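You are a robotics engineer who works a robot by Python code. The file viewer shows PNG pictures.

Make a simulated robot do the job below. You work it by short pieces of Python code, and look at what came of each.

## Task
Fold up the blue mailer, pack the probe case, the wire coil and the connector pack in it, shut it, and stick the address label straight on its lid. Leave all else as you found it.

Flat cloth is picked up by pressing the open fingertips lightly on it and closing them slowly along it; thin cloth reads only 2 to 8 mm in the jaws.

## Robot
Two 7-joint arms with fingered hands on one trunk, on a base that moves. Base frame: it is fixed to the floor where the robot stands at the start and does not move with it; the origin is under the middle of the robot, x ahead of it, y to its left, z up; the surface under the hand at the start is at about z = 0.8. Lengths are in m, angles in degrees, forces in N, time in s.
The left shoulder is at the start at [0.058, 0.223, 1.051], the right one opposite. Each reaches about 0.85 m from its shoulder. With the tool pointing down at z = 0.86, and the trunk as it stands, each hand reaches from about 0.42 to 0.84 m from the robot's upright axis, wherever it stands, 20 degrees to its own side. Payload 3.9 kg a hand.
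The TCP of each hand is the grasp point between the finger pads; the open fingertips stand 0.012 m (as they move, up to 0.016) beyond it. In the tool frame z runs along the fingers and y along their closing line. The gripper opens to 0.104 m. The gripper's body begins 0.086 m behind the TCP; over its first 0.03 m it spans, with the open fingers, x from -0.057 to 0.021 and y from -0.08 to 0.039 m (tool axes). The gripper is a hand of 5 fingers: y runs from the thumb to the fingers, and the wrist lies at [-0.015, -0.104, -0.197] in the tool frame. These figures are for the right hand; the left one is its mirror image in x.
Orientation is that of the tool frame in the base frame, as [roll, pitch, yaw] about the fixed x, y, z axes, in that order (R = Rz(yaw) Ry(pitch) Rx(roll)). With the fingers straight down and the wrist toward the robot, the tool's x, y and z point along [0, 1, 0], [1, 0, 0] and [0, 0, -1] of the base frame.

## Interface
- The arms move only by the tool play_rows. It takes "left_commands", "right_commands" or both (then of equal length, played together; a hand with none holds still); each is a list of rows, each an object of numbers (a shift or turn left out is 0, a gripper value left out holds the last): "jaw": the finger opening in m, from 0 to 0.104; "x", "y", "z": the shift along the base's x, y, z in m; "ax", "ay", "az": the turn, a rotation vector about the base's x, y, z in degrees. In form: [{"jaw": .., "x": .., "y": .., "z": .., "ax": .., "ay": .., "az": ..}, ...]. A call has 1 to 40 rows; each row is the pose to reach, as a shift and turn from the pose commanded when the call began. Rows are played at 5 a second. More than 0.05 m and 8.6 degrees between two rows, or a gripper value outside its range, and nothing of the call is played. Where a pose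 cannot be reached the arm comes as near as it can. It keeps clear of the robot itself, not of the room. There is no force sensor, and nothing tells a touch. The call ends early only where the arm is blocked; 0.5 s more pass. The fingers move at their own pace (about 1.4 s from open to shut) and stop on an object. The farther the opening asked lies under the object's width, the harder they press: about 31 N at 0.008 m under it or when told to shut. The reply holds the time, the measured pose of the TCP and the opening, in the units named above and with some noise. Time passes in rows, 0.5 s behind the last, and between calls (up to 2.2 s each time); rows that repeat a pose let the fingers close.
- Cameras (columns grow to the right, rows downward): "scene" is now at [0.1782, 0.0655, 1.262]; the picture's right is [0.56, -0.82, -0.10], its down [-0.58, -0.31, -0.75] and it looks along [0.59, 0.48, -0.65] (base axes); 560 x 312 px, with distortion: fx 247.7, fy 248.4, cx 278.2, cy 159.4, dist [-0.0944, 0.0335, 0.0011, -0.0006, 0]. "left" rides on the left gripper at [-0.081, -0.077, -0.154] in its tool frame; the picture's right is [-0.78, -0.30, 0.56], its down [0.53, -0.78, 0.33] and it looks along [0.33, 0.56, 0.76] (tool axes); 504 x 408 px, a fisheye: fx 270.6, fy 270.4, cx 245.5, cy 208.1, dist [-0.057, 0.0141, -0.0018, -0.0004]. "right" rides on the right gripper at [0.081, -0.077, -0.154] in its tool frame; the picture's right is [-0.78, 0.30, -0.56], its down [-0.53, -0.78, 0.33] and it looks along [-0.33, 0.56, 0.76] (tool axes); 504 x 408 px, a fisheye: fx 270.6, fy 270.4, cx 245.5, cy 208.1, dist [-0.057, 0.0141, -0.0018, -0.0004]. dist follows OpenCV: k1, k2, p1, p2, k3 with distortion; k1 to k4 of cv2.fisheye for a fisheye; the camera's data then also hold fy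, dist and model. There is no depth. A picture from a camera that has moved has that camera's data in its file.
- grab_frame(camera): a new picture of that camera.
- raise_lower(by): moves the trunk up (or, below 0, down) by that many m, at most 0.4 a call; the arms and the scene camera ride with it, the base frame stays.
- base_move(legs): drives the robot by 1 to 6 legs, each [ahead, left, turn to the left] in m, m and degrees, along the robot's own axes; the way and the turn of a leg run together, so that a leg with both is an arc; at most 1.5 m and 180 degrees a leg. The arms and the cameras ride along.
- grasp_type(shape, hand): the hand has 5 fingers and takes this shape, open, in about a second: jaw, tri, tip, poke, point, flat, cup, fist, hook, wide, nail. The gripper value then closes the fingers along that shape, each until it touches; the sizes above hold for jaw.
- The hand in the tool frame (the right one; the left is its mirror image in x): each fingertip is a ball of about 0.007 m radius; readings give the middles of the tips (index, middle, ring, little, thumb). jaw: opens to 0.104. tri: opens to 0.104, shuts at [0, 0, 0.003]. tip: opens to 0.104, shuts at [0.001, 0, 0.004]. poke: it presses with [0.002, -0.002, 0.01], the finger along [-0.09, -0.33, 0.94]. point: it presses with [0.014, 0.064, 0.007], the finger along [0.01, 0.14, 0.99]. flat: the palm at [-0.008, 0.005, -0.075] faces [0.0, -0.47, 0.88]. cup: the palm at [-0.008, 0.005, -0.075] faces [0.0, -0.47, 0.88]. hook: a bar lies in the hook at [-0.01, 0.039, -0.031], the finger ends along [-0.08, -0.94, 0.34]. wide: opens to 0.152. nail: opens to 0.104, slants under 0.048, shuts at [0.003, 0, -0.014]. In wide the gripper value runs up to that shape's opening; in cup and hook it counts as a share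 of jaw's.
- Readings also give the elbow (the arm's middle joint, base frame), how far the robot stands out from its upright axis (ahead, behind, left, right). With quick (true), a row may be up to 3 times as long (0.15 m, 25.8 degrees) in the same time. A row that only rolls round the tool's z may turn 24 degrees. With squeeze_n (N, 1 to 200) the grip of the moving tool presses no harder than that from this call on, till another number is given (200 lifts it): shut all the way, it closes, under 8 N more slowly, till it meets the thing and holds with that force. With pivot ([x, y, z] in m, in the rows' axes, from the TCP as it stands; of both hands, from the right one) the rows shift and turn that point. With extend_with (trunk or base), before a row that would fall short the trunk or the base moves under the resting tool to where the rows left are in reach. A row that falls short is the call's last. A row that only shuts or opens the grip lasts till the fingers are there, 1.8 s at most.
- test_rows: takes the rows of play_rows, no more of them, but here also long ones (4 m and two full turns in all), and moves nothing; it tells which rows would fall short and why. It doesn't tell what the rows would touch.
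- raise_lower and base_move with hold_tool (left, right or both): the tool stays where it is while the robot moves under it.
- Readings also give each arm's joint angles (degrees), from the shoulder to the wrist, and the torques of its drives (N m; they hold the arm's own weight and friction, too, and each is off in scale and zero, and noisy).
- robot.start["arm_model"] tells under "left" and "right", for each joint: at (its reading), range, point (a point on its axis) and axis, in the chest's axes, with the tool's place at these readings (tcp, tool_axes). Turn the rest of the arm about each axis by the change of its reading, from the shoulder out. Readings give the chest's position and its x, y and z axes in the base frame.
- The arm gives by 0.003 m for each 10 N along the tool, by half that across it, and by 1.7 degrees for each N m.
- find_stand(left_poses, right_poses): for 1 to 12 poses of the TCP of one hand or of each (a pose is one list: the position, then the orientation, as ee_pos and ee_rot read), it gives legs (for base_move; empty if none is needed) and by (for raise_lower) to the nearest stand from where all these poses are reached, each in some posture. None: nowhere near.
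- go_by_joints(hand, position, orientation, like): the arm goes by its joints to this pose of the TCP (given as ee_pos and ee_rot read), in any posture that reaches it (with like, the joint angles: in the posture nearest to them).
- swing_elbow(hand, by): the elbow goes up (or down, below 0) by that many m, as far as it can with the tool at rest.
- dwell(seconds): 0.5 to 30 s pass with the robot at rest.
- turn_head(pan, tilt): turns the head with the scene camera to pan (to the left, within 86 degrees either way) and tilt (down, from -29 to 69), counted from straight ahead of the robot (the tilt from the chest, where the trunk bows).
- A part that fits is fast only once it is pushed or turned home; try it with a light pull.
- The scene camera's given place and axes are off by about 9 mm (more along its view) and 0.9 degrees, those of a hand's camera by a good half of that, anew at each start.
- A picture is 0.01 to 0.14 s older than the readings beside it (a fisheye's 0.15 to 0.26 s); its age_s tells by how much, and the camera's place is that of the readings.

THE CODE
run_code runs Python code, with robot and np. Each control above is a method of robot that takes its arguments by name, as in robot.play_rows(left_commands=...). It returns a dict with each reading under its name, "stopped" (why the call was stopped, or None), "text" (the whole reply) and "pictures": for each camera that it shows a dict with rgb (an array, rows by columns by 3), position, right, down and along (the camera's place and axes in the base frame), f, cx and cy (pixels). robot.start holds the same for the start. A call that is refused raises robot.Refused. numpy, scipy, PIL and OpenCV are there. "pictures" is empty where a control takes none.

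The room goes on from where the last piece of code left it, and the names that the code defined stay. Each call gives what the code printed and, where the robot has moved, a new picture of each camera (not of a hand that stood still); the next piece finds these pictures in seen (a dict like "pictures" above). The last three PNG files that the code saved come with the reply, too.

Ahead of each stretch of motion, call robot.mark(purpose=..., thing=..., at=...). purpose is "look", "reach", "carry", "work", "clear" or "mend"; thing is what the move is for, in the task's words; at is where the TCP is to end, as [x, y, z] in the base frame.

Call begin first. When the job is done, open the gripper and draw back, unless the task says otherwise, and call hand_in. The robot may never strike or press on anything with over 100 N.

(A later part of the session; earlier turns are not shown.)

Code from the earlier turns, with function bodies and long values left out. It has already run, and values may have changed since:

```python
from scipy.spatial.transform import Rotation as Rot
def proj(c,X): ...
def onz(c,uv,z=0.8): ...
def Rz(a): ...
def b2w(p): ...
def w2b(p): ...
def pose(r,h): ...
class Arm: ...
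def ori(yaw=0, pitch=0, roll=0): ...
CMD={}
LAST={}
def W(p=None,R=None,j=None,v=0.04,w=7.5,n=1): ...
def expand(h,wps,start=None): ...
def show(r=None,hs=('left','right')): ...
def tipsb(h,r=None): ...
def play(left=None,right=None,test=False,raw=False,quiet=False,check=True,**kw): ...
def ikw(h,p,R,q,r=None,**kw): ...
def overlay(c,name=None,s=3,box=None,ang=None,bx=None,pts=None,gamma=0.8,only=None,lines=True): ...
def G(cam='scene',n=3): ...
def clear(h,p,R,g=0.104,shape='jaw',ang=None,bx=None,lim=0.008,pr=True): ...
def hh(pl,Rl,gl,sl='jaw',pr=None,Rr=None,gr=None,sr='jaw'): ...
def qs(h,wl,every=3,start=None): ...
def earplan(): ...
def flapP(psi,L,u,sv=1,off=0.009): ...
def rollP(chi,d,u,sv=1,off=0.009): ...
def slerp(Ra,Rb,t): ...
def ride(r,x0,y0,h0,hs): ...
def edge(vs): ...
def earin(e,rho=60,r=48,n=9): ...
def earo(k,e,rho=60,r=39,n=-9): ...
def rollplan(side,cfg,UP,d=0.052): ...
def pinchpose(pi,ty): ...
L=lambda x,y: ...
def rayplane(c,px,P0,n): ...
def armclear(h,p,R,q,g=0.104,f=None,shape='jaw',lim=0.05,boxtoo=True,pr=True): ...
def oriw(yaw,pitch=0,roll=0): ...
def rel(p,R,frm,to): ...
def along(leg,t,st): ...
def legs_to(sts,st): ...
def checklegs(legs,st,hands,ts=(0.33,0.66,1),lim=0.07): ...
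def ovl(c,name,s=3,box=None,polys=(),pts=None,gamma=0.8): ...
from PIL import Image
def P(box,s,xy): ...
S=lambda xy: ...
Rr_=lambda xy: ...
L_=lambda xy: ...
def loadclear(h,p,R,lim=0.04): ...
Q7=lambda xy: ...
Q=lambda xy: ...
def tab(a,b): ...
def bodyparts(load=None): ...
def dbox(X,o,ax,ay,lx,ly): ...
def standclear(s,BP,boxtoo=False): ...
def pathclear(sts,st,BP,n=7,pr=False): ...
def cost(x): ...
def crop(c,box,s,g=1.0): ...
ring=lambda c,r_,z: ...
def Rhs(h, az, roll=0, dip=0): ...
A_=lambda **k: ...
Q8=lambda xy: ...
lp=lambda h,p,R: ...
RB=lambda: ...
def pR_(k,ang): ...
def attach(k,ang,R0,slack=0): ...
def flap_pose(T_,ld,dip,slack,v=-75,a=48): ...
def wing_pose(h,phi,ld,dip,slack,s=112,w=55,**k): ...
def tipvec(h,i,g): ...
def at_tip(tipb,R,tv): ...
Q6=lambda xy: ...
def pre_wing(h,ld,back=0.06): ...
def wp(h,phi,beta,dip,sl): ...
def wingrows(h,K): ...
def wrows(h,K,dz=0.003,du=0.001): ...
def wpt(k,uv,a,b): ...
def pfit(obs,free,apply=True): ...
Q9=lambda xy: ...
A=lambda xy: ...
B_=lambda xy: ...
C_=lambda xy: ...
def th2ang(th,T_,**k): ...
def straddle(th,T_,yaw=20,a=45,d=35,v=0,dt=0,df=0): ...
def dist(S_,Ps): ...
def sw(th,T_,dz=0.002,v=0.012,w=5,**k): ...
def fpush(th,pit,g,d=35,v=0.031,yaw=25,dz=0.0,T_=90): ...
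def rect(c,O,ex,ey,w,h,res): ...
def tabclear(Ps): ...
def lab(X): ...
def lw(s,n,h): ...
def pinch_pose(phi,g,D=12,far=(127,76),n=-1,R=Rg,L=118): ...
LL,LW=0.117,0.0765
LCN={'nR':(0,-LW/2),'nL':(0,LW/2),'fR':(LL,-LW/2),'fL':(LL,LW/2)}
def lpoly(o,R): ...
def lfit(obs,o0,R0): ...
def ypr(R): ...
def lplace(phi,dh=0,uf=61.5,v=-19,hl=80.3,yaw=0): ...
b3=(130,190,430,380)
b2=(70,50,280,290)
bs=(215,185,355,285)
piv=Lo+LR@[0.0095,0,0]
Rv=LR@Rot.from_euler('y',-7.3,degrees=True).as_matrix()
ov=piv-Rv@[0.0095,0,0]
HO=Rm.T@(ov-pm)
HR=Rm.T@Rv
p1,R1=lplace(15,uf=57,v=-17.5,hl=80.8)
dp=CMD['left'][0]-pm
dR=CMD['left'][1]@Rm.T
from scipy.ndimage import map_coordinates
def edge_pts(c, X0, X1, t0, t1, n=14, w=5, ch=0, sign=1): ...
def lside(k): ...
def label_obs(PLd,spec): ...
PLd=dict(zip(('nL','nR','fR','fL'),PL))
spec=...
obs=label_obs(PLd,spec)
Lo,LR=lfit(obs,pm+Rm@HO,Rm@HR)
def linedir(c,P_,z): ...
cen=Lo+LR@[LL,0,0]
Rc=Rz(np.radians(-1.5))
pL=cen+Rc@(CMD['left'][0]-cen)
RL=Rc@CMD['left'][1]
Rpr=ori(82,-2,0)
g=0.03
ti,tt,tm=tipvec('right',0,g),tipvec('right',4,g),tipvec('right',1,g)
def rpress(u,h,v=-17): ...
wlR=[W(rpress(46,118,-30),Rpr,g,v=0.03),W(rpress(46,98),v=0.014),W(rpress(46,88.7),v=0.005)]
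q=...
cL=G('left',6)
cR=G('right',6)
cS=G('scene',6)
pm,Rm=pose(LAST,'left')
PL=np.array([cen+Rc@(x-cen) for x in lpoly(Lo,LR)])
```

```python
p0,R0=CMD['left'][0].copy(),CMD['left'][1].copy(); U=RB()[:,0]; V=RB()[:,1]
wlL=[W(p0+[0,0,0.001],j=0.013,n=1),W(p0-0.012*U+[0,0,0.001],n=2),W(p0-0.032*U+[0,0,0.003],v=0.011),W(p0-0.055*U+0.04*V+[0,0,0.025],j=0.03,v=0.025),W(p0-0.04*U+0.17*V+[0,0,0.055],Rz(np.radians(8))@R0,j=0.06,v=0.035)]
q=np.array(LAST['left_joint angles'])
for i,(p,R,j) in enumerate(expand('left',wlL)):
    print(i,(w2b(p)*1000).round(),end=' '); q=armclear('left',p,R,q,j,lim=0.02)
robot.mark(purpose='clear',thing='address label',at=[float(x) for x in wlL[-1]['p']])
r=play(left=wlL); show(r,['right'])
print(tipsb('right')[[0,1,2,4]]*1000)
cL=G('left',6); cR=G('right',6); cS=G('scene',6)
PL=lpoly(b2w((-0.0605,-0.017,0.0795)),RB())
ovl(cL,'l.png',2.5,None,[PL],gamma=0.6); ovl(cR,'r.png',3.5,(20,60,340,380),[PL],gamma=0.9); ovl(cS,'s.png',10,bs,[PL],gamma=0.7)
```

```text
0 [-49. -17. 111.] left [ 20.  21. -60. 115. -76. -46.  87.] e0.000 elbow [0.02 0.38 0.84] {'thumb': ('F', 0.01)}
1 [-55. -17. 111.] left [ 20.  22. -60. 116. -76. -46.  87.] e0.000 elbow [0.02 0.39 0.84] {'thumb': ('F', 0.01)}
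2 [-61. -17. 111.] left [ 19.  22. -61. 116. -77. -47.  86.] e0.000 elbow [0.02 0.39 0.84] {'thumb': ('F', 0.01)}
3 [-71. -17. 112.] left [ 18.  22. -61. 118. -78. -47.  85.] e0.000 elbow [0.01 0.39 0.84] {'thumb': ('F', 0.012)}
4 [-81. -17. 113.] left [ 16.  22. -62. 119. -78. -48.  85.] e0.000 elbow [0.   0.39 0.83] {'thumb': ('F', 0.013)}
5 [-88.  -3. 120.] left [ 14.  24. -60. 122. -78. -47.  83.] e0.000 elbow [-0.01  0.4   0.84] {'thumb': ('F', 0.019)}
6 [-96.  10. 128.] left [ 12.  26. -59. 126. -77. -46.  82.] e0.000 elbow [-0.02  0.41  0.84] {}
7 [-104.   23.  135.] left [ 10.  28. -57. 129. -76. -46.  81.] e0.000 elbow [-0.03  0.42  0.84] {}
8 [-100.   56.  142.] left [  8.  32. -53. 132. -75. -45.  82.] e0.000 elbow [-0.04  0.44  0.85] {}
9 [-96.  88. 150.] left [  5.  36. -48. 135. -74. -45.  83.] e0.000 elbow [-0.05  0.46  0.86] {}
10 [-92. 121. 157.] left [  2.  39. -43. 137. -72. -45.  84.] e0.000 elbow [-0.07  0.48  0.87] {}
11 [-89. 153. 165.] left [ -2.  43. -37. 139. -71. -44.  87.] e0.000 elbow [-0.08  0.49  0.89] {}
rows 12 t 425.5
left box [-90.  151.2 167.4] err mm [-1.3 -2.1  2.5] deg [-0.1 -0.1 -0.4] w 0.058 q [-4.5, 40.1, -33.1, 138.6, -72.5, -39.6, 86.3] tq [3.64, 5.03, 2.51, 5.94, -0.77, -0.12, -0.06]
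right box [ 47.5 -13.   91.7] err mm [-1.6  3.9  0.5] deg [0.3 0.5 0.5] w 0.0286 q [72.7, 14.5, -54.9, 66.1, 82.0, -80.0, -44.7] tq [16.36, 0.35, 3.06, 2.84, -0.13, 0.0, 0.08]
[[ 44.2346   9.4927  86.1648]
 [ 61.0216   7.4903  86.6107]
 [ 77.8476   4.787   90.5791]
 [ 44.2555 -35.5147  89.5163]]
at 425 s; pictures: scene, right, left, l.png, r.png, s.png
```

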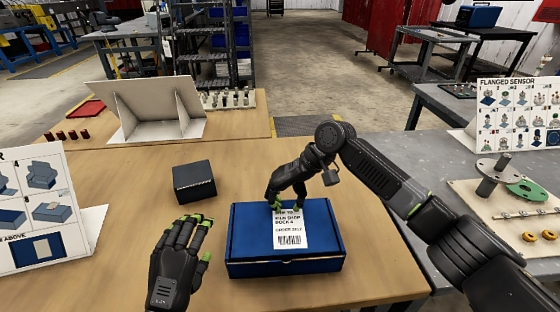

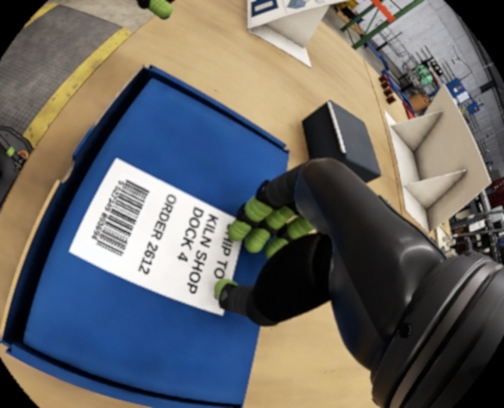

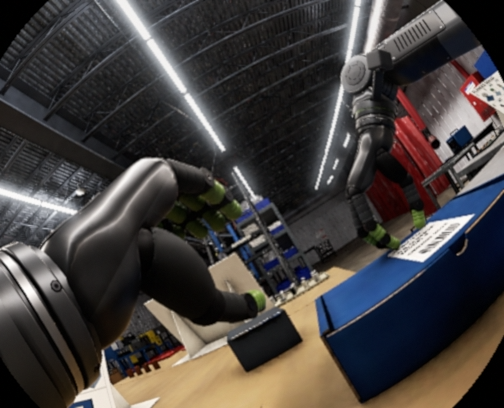

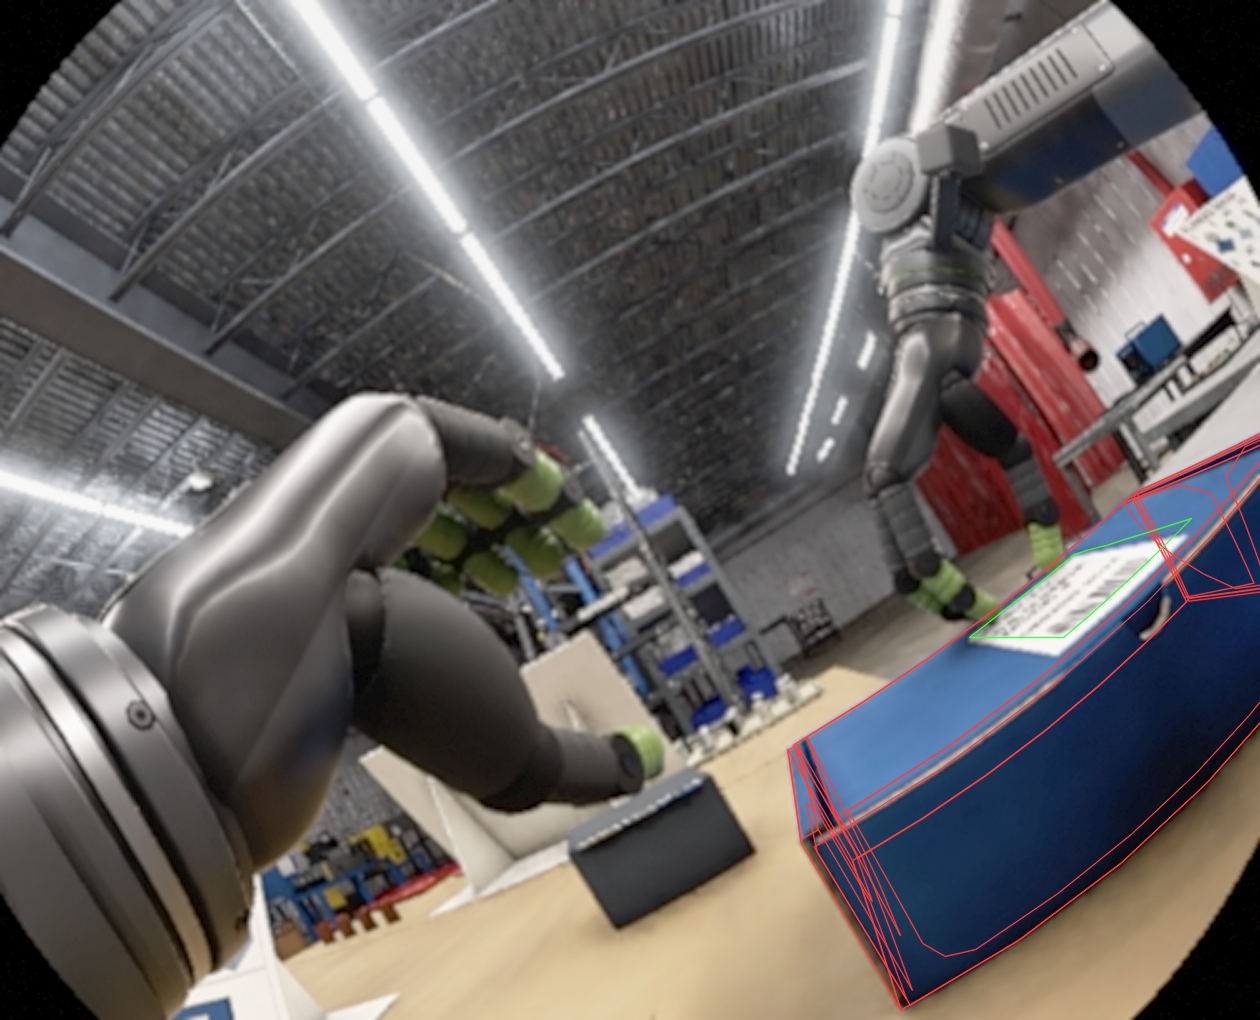

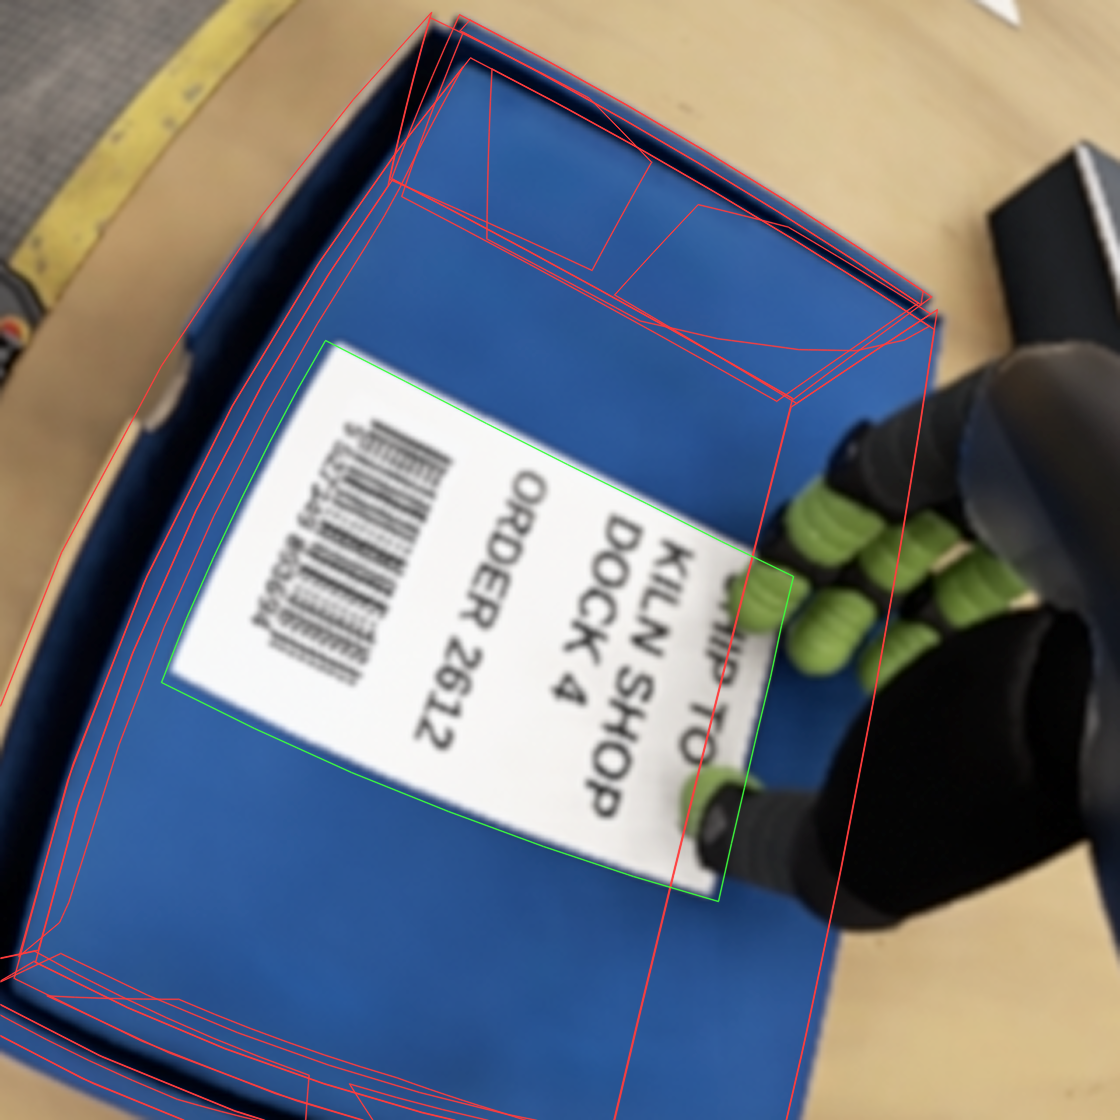

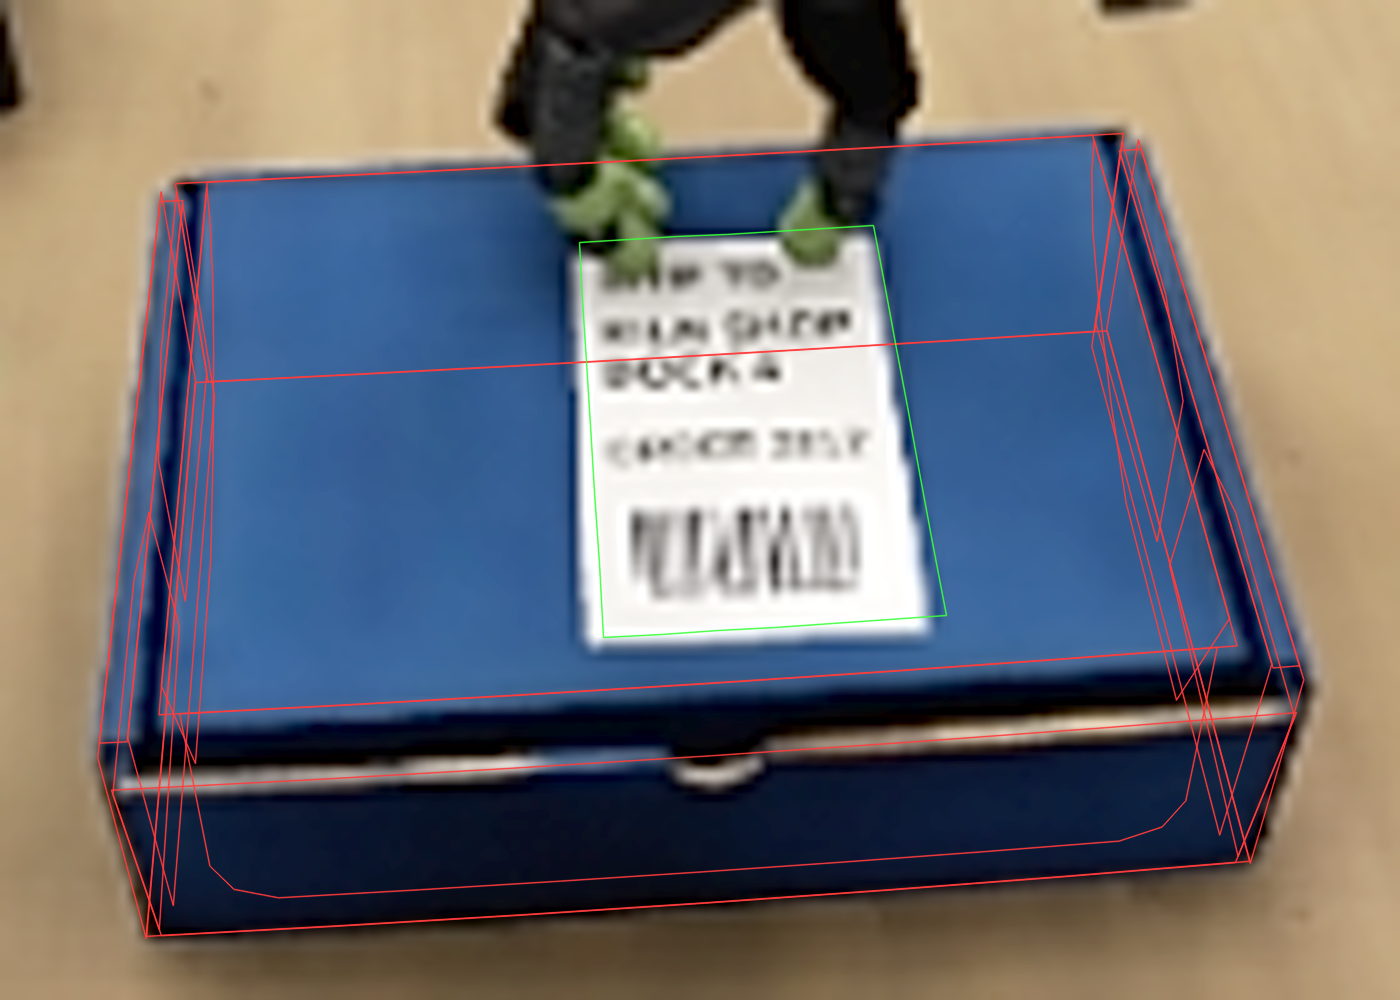

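```python
PLd=dict(zip(('nL','nR','fR','fL'),PL))
spec=[(cR,('nR','fR'),0.08,0.85),(cR,('nL','fL'),0.08,0.8),(cR,('nR','nL'),0.1,0.9),(cS,('nR','fR'),0.1,0.85),(cS,('nL','fL'),0.1,0.85),(cS,('nR','nL'),0.1,0.9),(cL,('nR','nL'),0.15,0.85)]
PLd={k:v+[0,0,-0.002] for k,v in PLd.items()}
obs=label_obs(PLd,spec[:6]); Lo,LR=lfit(obs,b2w((-0.0605,-0.015,0.077)),RB())
print((w2b(Lo)*1000).round(1),ypr(RB().T@LR),[(w2b(x)*1000).round(1).tolist() for x in lpoly(Lo,LR)])
Rpr=ori(82,1.5,0)
def hc(u): return 77.7+0.031*u+7.5
robot.mark(purpose='work',thing='address label (press it on)',at=[float(x) for x in rpress(-48,hc(-48),-15)])
r=play(right=[W(rpress(45,hc(45)-2,-15.5),Rpr,n=1),W(rpress(45,hc(45)-5.5,-15.5),n=1),W(n=2)])
print(tipsb('right')[[0,1,2,4]]*1000)
```

```text
res [0.2, 0.1, 0.1, 0.2, 0.0, 0.1, 0.1, 0.1, 0.2, 0.1, 0.1, -0.1, -0.1, -0.2, -0.1, 0.0, -0.2, -0.1, -0.0, 0.0, 0.0, 0.0, 0.1, 0.1, -0.1, 0.1, 0.1, -0.2, -0.3, -0.1, -0.2, -0.1, -0.4, -0.5, -0.5, -0.3, -0.2, -0.1, -0.1, -0.1, 0.2, 0.2, 0.3, 0.0, -0.1, -0.1, -0.1, 0.0]
[-59.8 -13.6  74.7] [-1.3 -2.1  1.5] [[-59.0, 24.7, 75.7], [-60.6, -51.8, 73.7], [56.3, -54.4, 78.1], [57.9, 22.1, 80.0]]
rows 4 t 426.5
right box [ 48.8 -11.8  90.9] err mm [0.7 3.7 7.3] deg [-0.6 -0.3  0.7] w 0.0302 q [71.1, 15.3, -53.5, 67.3, 82.7, -78.4, -46.0] tq [9.49, 0.13, 0.79, 1.76, -0.27, 0.14, 0.03]
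[[ 45.5659  10.9089  86.3037]
 [ 62.347    8.9383  87.0247]
 [ 79.0939   6.1101  91.2334]
 [ 47.5109 -34.9432  87.7479]]
at 427 s; pictures: scene
```

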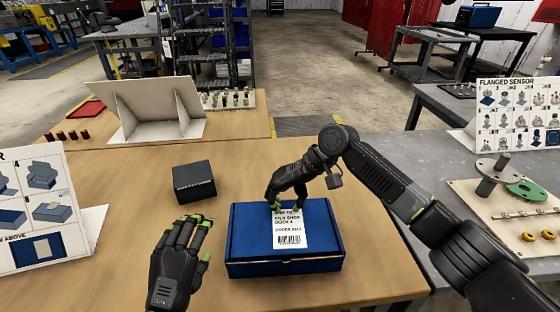

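```python
cR=G('right',8); cS=G('scene',8)
def hl(u): return 77.7+0.031*u
def edir(c,a,b,t0=0,t1=1,w=4,ch=0,n=20,sign=0):
    A=b2w(np.array([*a,hl(a[0])])/1000); B=b2w(np.array([*b,hl(b[0])])/1000)
    E=edge_pts(c,A,B,t0,t1,n=n,w=w,ch=ch,sign=sign); X=[]
    for p in E:
        x=w2b(np.ravel(onz(c,p,0.878)))*1000; x=w2b(np.ravel(onz(c,p,0.8+hl(x[0])/1000)))*1000; X.append(x)
    X=np.array(X)
    if a[0]==b[0]: k=np.polyfit(X[:,1],X[:,0],1); return round(-float(np.degrees(np.arctan(k[0]))),2),round(float(k[1]),1),round(float(np.std(np.polyval(k,X[:,1])-X[:,0])),2)
    k=np.polyfit(X[:,0],X[:,1],1); return round(float(np.degrees(np.arctan(k[0]))),2),round(float(k[1]),1),round(float(np.std(np.polyval(k,X[:,0])-X[:,1])),2)
for c in (cS,cR):
    print(c['name'],'label L',edir(c,(-52,23),(25,23)),'R',edir(c,(-52,-53),(30,-53)),'near',edir(c,(-60,16),(-60,-45)),'| ridge',edir(c,(-75,105),(-75,-105),w=3,ch=2),'lid L',edir(c,(-65,119),(70,119),w=1.5,ch=2),'lid R',edir(c,(-65,-119),(70,-119),w=1.5,ch=2))
Image.fromarray(rect(cR,b2w((-0.11,0.15,0.0745)),-RB()[:,1],RB()@np.array([1,0,0.031]),0.3,0.22,0.00025)).save('r.png')
Image.fromarray(rect(cS,b2w((-0.11,0.15,0.0745)),-RB()[:,1],RB()@np.array([1,0,0.031]),0.3,0.22,0.00025)).save('s.png')
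```

```text
scene label L (-0.91, 24.3, 0.34) R (-0.82, -52.5, 0.24) near (-1.41, -60.0, 0.22) | ridge (-0.0, -74.0, 0.39) lid L (0.16, 119.1, 0.3) lid R (0.39, -120.0, 0.15)
right label L (-1.0, 24.2, 0.06) R (-1.1, -53.0, 0.04) near (-0.99, -61.2, 0.04) | ridge (0.27, -74.6, 0.07) lid L (0.25, 118.4, 0.06) lid R (-0.11, -119.6, 0.04)
at 427 s; pictures: r.png, s.png
```

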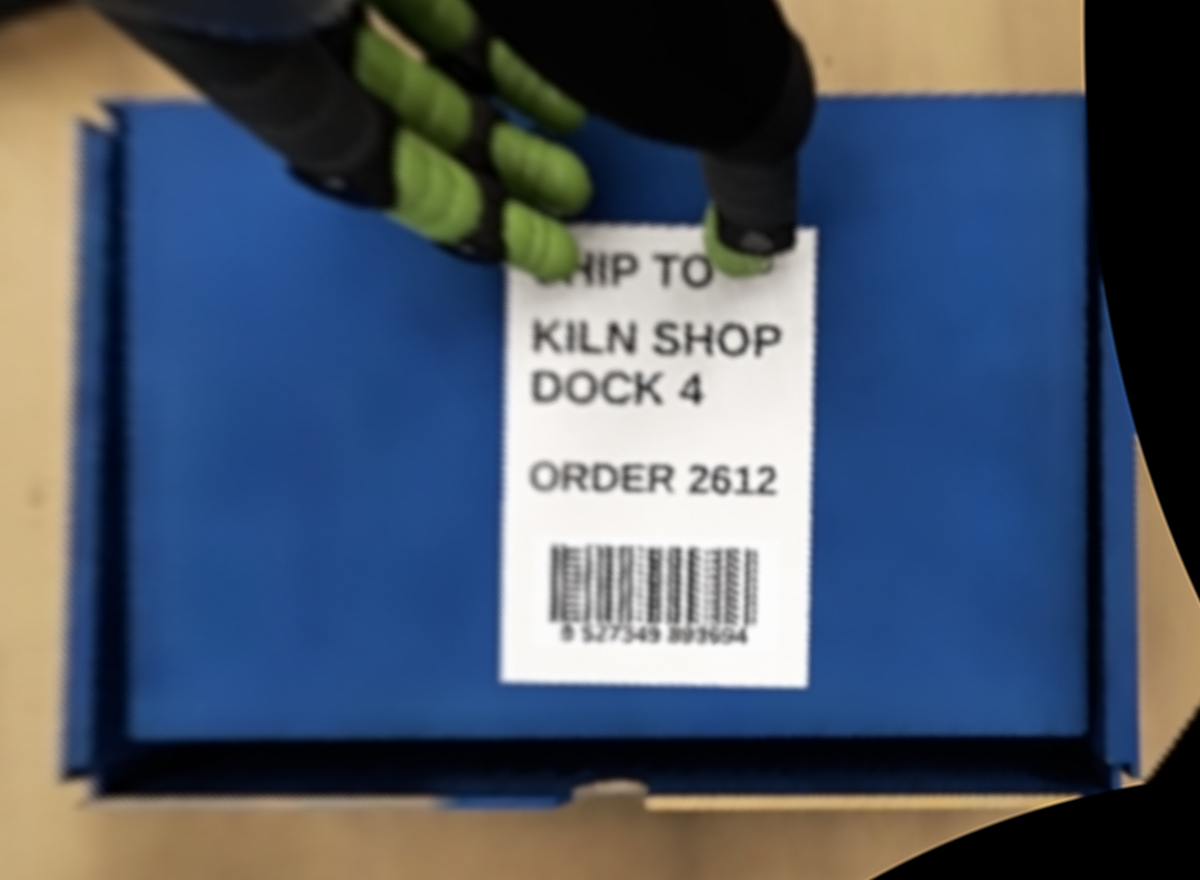

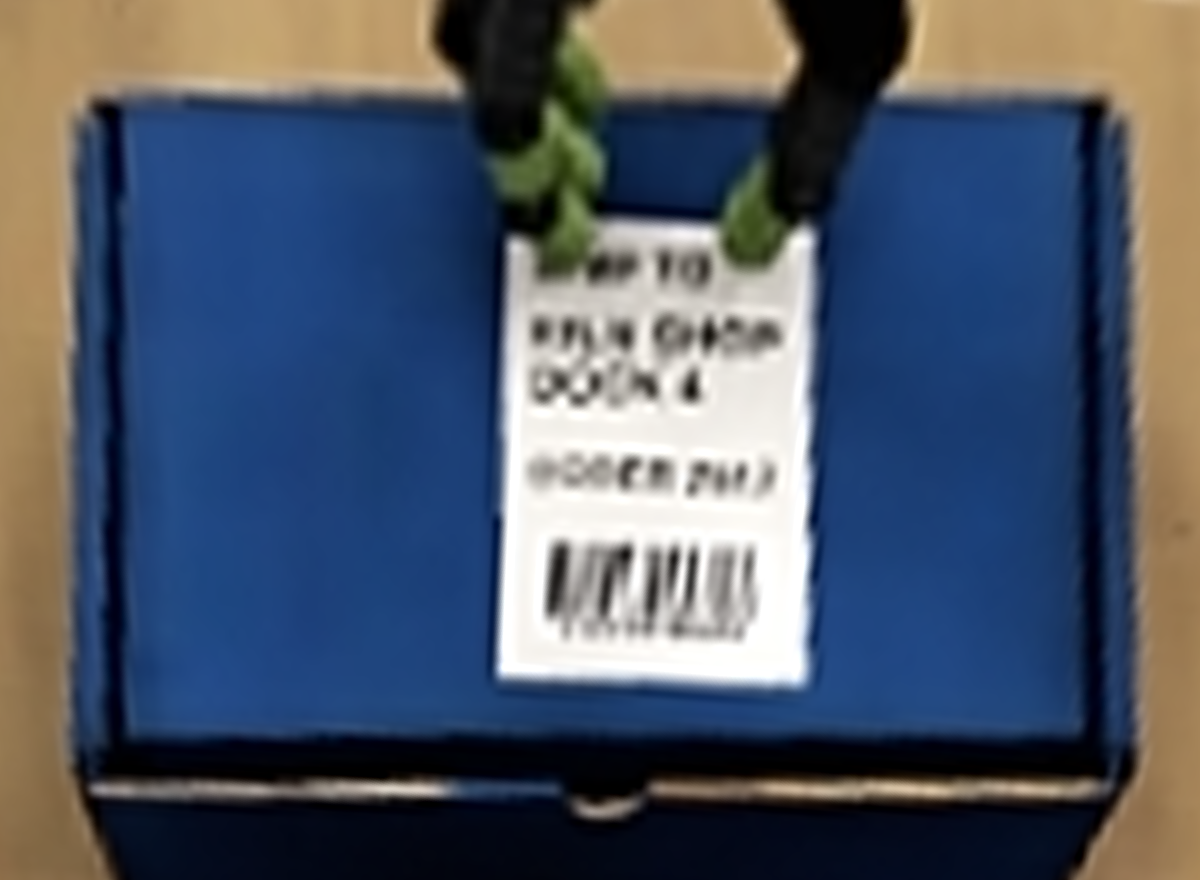

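```python
wl=[W(rpress(44,hc(44)+5,-16),n=1)]
prev=44
for u,g_ in ((16,0.03),(-13,0.008),(-48,0.032)):
    wl+=[W(rpress((u+prev)/2,hc(u)+10,-16),j=g_,n=1),W(rpress(u,hc(u)+6,-16.5),n=1),W(rpress(u,hc(u),-16.5),n=1),W(rpress(u,hc(u)-5,-16.5),n=1),W(n=2)]
    if u>-40: wl+=[W(rpress(u,hc(u)+5,-16),n=1)]
    prev=u
r=play(right=wl)
print(tipsb('right')[[0,1,2,4]]*1000)
cL=G('left',6); cR=G('right',6); cS=G('scene',6)
overlay(cL,'l.png',6,(300,170,504,410),gamma=0.6,lines=False); overlay(cS,'s.png',10,bs,gamma=0.7)
```

```text
rows 21 t 431.2
right box [-45.8 -14.1  89. ] err mm [-0.8  2.4  7.8] deg [-0.2  0.   0.2] w 0.0318 q [63.1, 26.0, -54.3, 95.3, 80.2, -76.7, -29.9] tq [10.2, 0.66, 1.19, 1.35, -0.35, 0.28, 0.02]
[[-48.1025   9.6442  85.5251]
 [-31.6997   7.0749  85.8182]
 [-15.9937   6.042   89.3445]
 [-48.8846 -37.799   85.2563]]
at 431 s; pictures: scene, right, l.png, s.png
```

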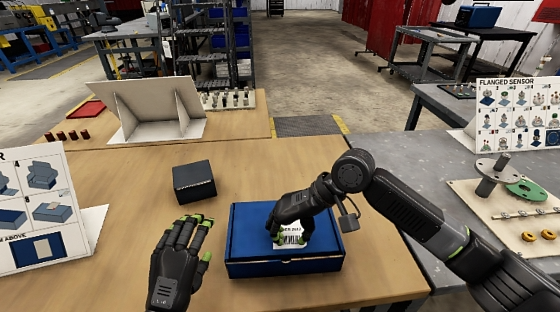

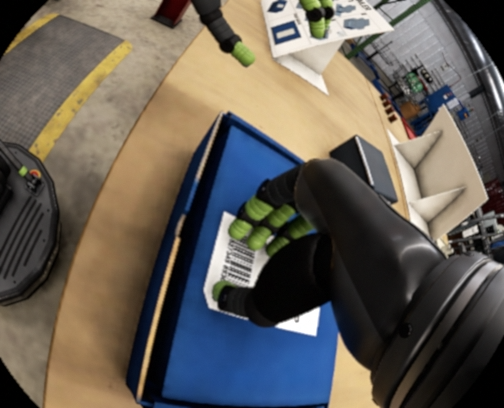

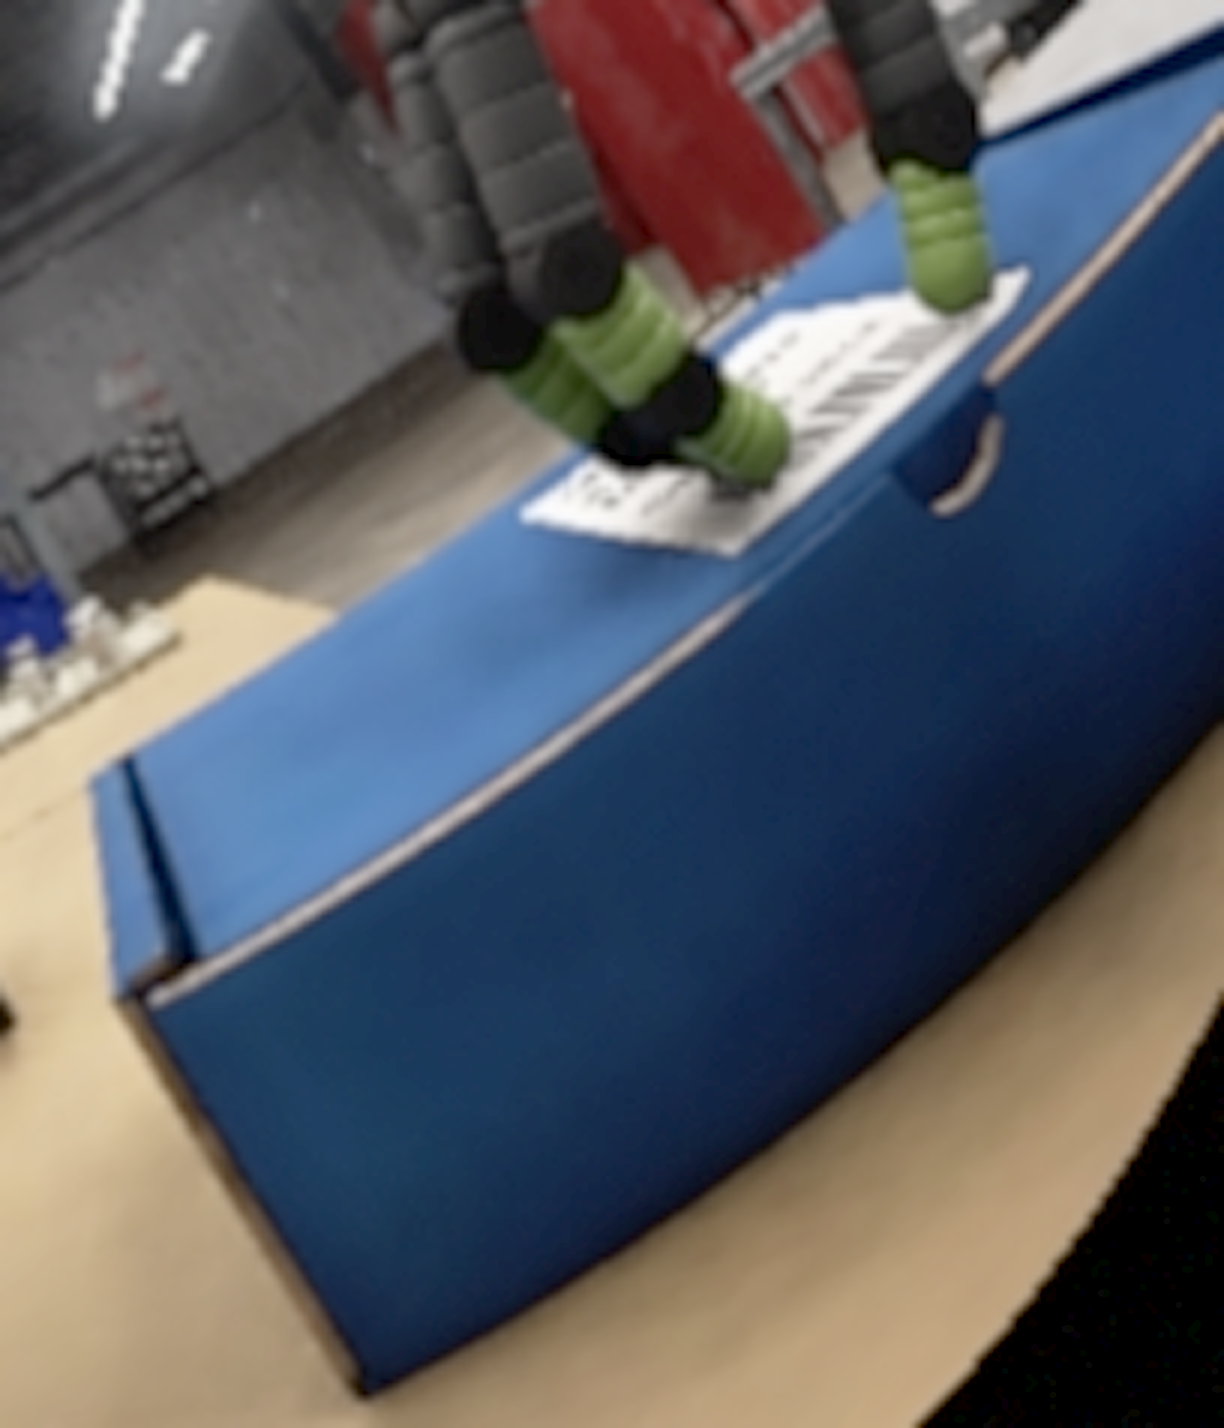

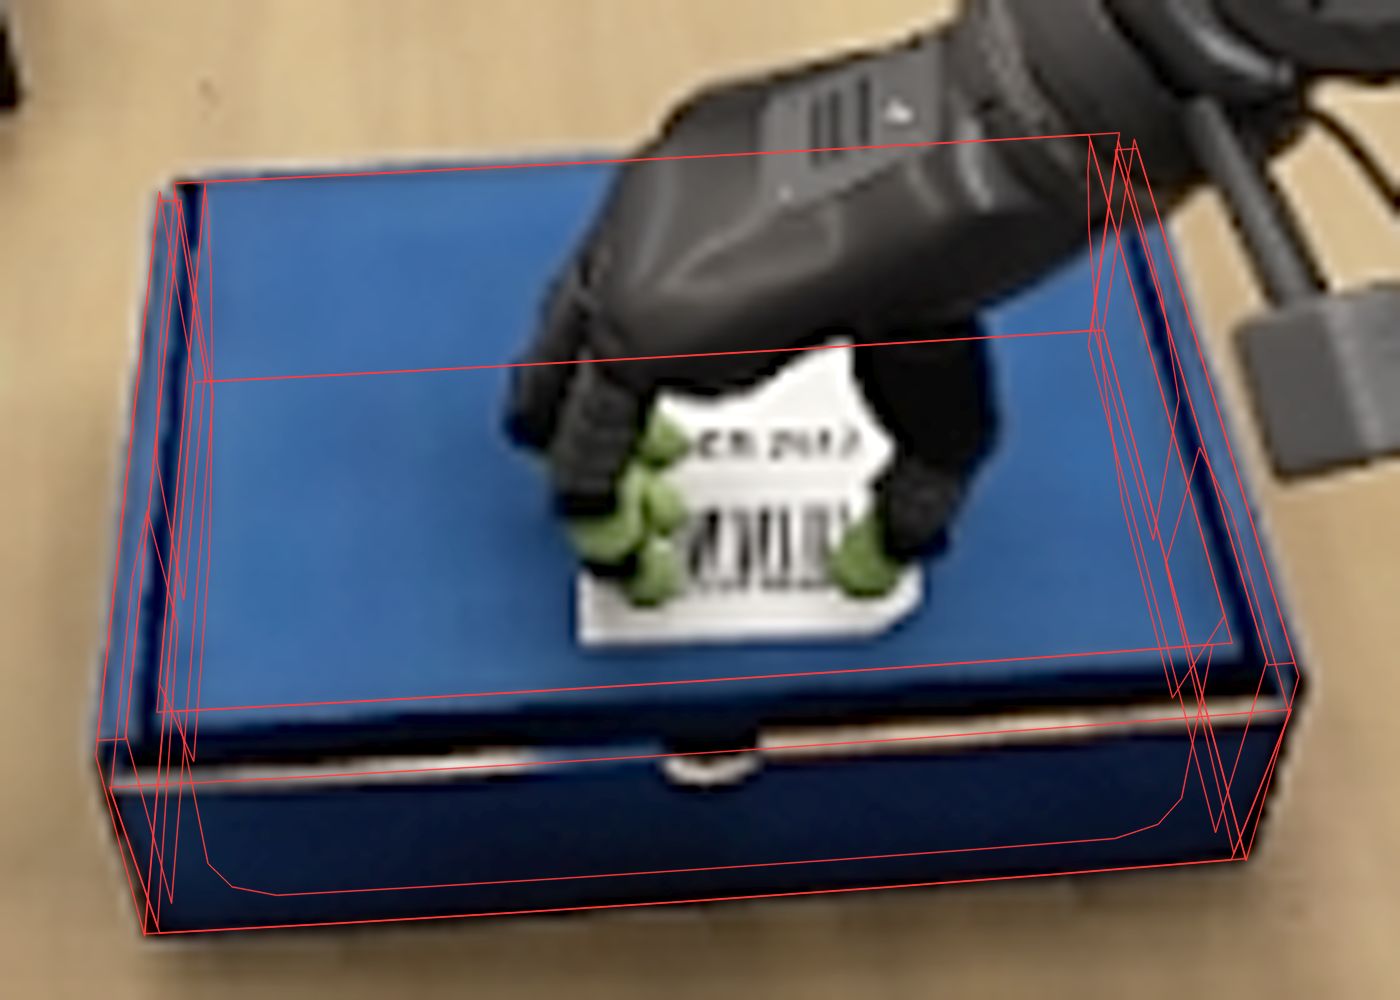

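```python
def relpose(c,segs):
    print(c['name'],{k:edir(c,*a,**kw) for k,(a,kw) in segs.items()})
relpose(cR,{'label R':(((-52,-53),(-45,-53)),{}) ,'label R far':(((15,-53),(50,-53)),{}),'near':(((-60,16),(-60,-35)),{}),'ridge':(((-75,105),(-75,-105)),dict(w=3,ch=2))})
g_=0.032
wl=[W(rpress(-48,hc(-48)+6,-16),n=1),W(rpress(-26,hc(-26)+12,-4),n=1),W(rpress(-2,hc(-2)+7,8),n=1),W(rpress(-2,hc(-2)+1,8),n=1),W(rpress(-2,hc(-2)-4,8),n=1),W(n=2),W(rpress(-2,hc(-2)-0.5,8),n=1),W(n=1)]
robot.mark(purpose='work',thing='address label (press middle, try with a light pull)',at=[float(x) for x in wl[4]['p']])
r=play(right=wl); print(tipsb('right')[[0,1,2,4]]*1000)
cR1=G('right',8); cS1=G('scene',8)
r=play(right=[W(j=0.040,n=2),W(n=1)]); print(tipsb('right')[[0,1,2,4]]*1000)
cR2=G('right',8); cS2=G('scene',8)
for c,nm in ((cR1,'a.png'),(cR2,'b.png')):
    Image.fromarray(rect(c,b2w((-0.11,0.15,0.0745)),-RB()[:,1],RB()@np.array([1,0,0.031]),0.3,0.22,0.00025)).save(nm)
    relpose(c,{'label R':(((-52,-53),(-25,-53)),dict(w=9)),'near':(((-60,16),(-60,-45)),{}),'ridge':(((-75,105),(-75,-85)),dict(w=3,ch=2)),'lid L':(((-65,119),(20,119)),dict(w=2,ch=2))})
```

```text
right {'label R': (3.94, -48.7, 0.49), 'label R far': (-1.36, -53.2, 0.07), 'near': (-1.19, -60.3, 0.06), 'ridge': (0.24, -74.1, 0.1)}
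rows 9 t 433.2
right box [ 1.4  9.6 89.8] err mm [0.4 1.5 2.6] deg [-0.6  0.3  0.4] w 0.0329 q [68.2, 18.7, -56.2, 81.3, 81.3, -76.2, -35.3] tq [13.78, 0.92, 3.3, 2.92, 0.09, 0.73, 0.1]
[[ -0.9805  33.2465  86.1826]
 [ 15.4324  30.7364  86.4199]
 [ 31.1573  29.7811  89.8834]
 [ -1.5562 -13.9106  86.7274]]
rows 3 t 434.3
right box [ 1.3 11.8 90.8] err mm [0.2 3.8 3.6] deg [-0.4  0.3  0.3] w 0.0404 q [68.1, 18.7, -56.2, 81.3, 81.3, -76.0, -35.3] tq [15.17, 1.07, 3.03, 2.12, -0.22, -0.04, 0.1]
[[ -1.5452  40.0823  87.5536]
 [ 16.4212  37.1385  87.2805]
 [ 30.8456  35.5187  90.437 ]
 [ -2.2332 -15.4365  87.2719]]
right {'label R': (-1.42, -54.6, 0.03), 'near': (-1.17, -60.1, 0.04), 'ridge': (0.16, -73.8, 0.13), 'lid L': (-0.03, 117.4, 0.06)}
right {'label R': (-1.25, -52.8, 0.03), 'near': (-1.09, -60.3, 0.03), 'ridge': (0.19, -73.9, 0.1), 'lid L': (0.23, 119.4, 0.07)}
at 434 s; pictures: scene, right, a.png, b.png
```

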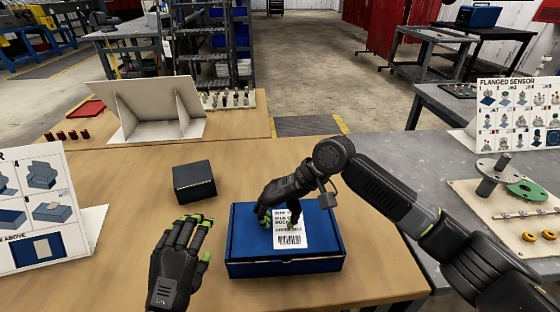

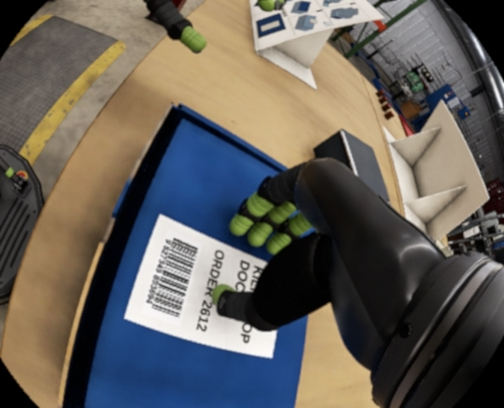

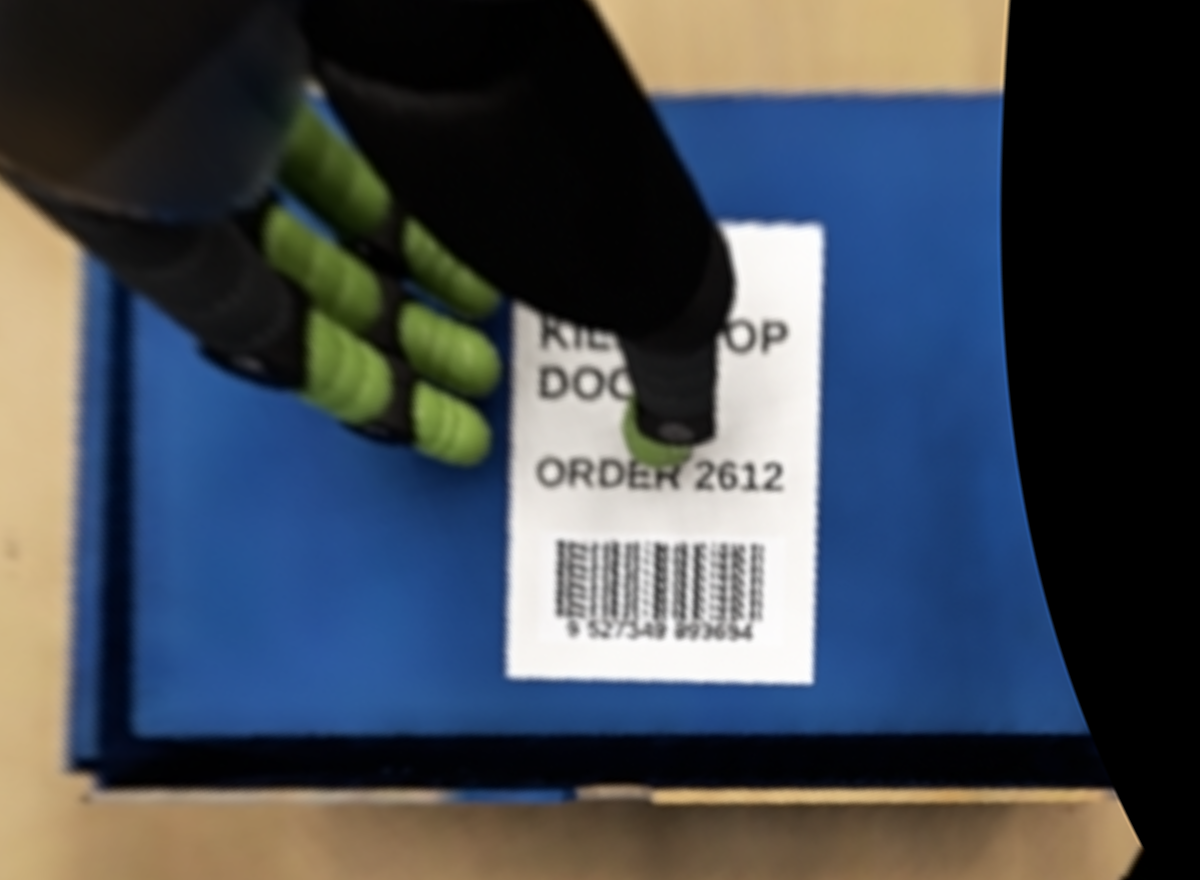

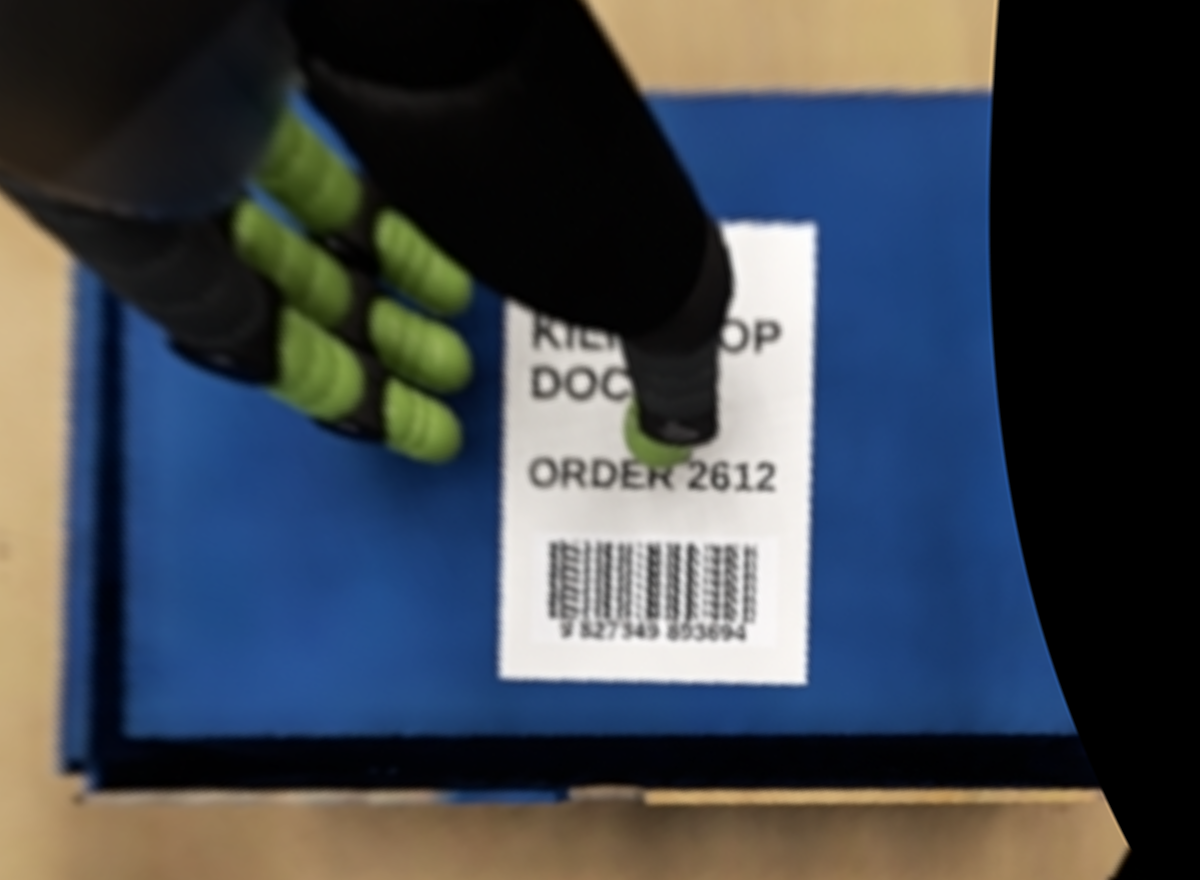

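```python
pr=CMD['right'][0].copy()
wlR=[W(pr+[0,0,0.02],j=0.045,v=0.012),W(pr+[0,0,0.07]-0.04*V,j=0.07,v=0.035),W(b2w((-0.05,-0.21,0.21)),ori(55,10,0),0.1,v=0.04)]
pl=CMD['left'][0].copy()
wlL=[W(pl+0.02*U+0.09*V+[0,0,0.05],j=0.1,n=6)]
for h,wl in (('left',wlL),('right',wlR)):
    q=np.array(LAST[h+'_joint angles']); p,R,j=expand(h,wl)[-1]; armclear(h,p,R,q,j,lim=0.08)
robot.mark(purpose='clear',thing='blue mailer',at=[float(x) for x in wlR[-1]['p']])
r=play(left=wlL,right=wlR)
cL=G('left',6); cR=G('right',8); cS=G('scene',8)
overlay(cS,'s.png',3,None,gamma=0.8,lines=False); overlay(cR,'r.png',2.5,None,gamma=0.7,lines=False); overlay(cL,'l.png',2.5,None,gamma=0.6,lines=False)
```

```text
left [-15.  44.  -2. 143. -47. -26.  80.] e0.000 elbow [-0.13  0.51  0.91] {}
right [ 70.  62. -48. 108.  99. -68. -19.] e0.000 elbow [ 0.1  -0.45  1.07] {}
rows 9 t 437.3
left box [-70.  239.6 215.9] err mm [-1.4 -3.7  1. ] deg [-0.  -0.2 -0.2] w 0.0938 q [-13.4, 58.5, -10.1, 142.3, -61.1, -37.8, 99.6] tq [3.51, 8.94, 4.57, 4.86, -0.65, -0.25, -0.04]
right box [ -49.6 -209.4  211.1] err mm [0.4 0.6 1.1] deg [-0.3 -0.1  0.5] w 0.0972 q [60.2, 56.7, -33.8, 108.3, 93.1, -74.4, -18.1] tq [12.17, 5.61, 5.5, 1.39, 0.23, 1.13, 0.09]
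at 449 s; pictures: scene, right, left, s.png, r.png, l.png
```

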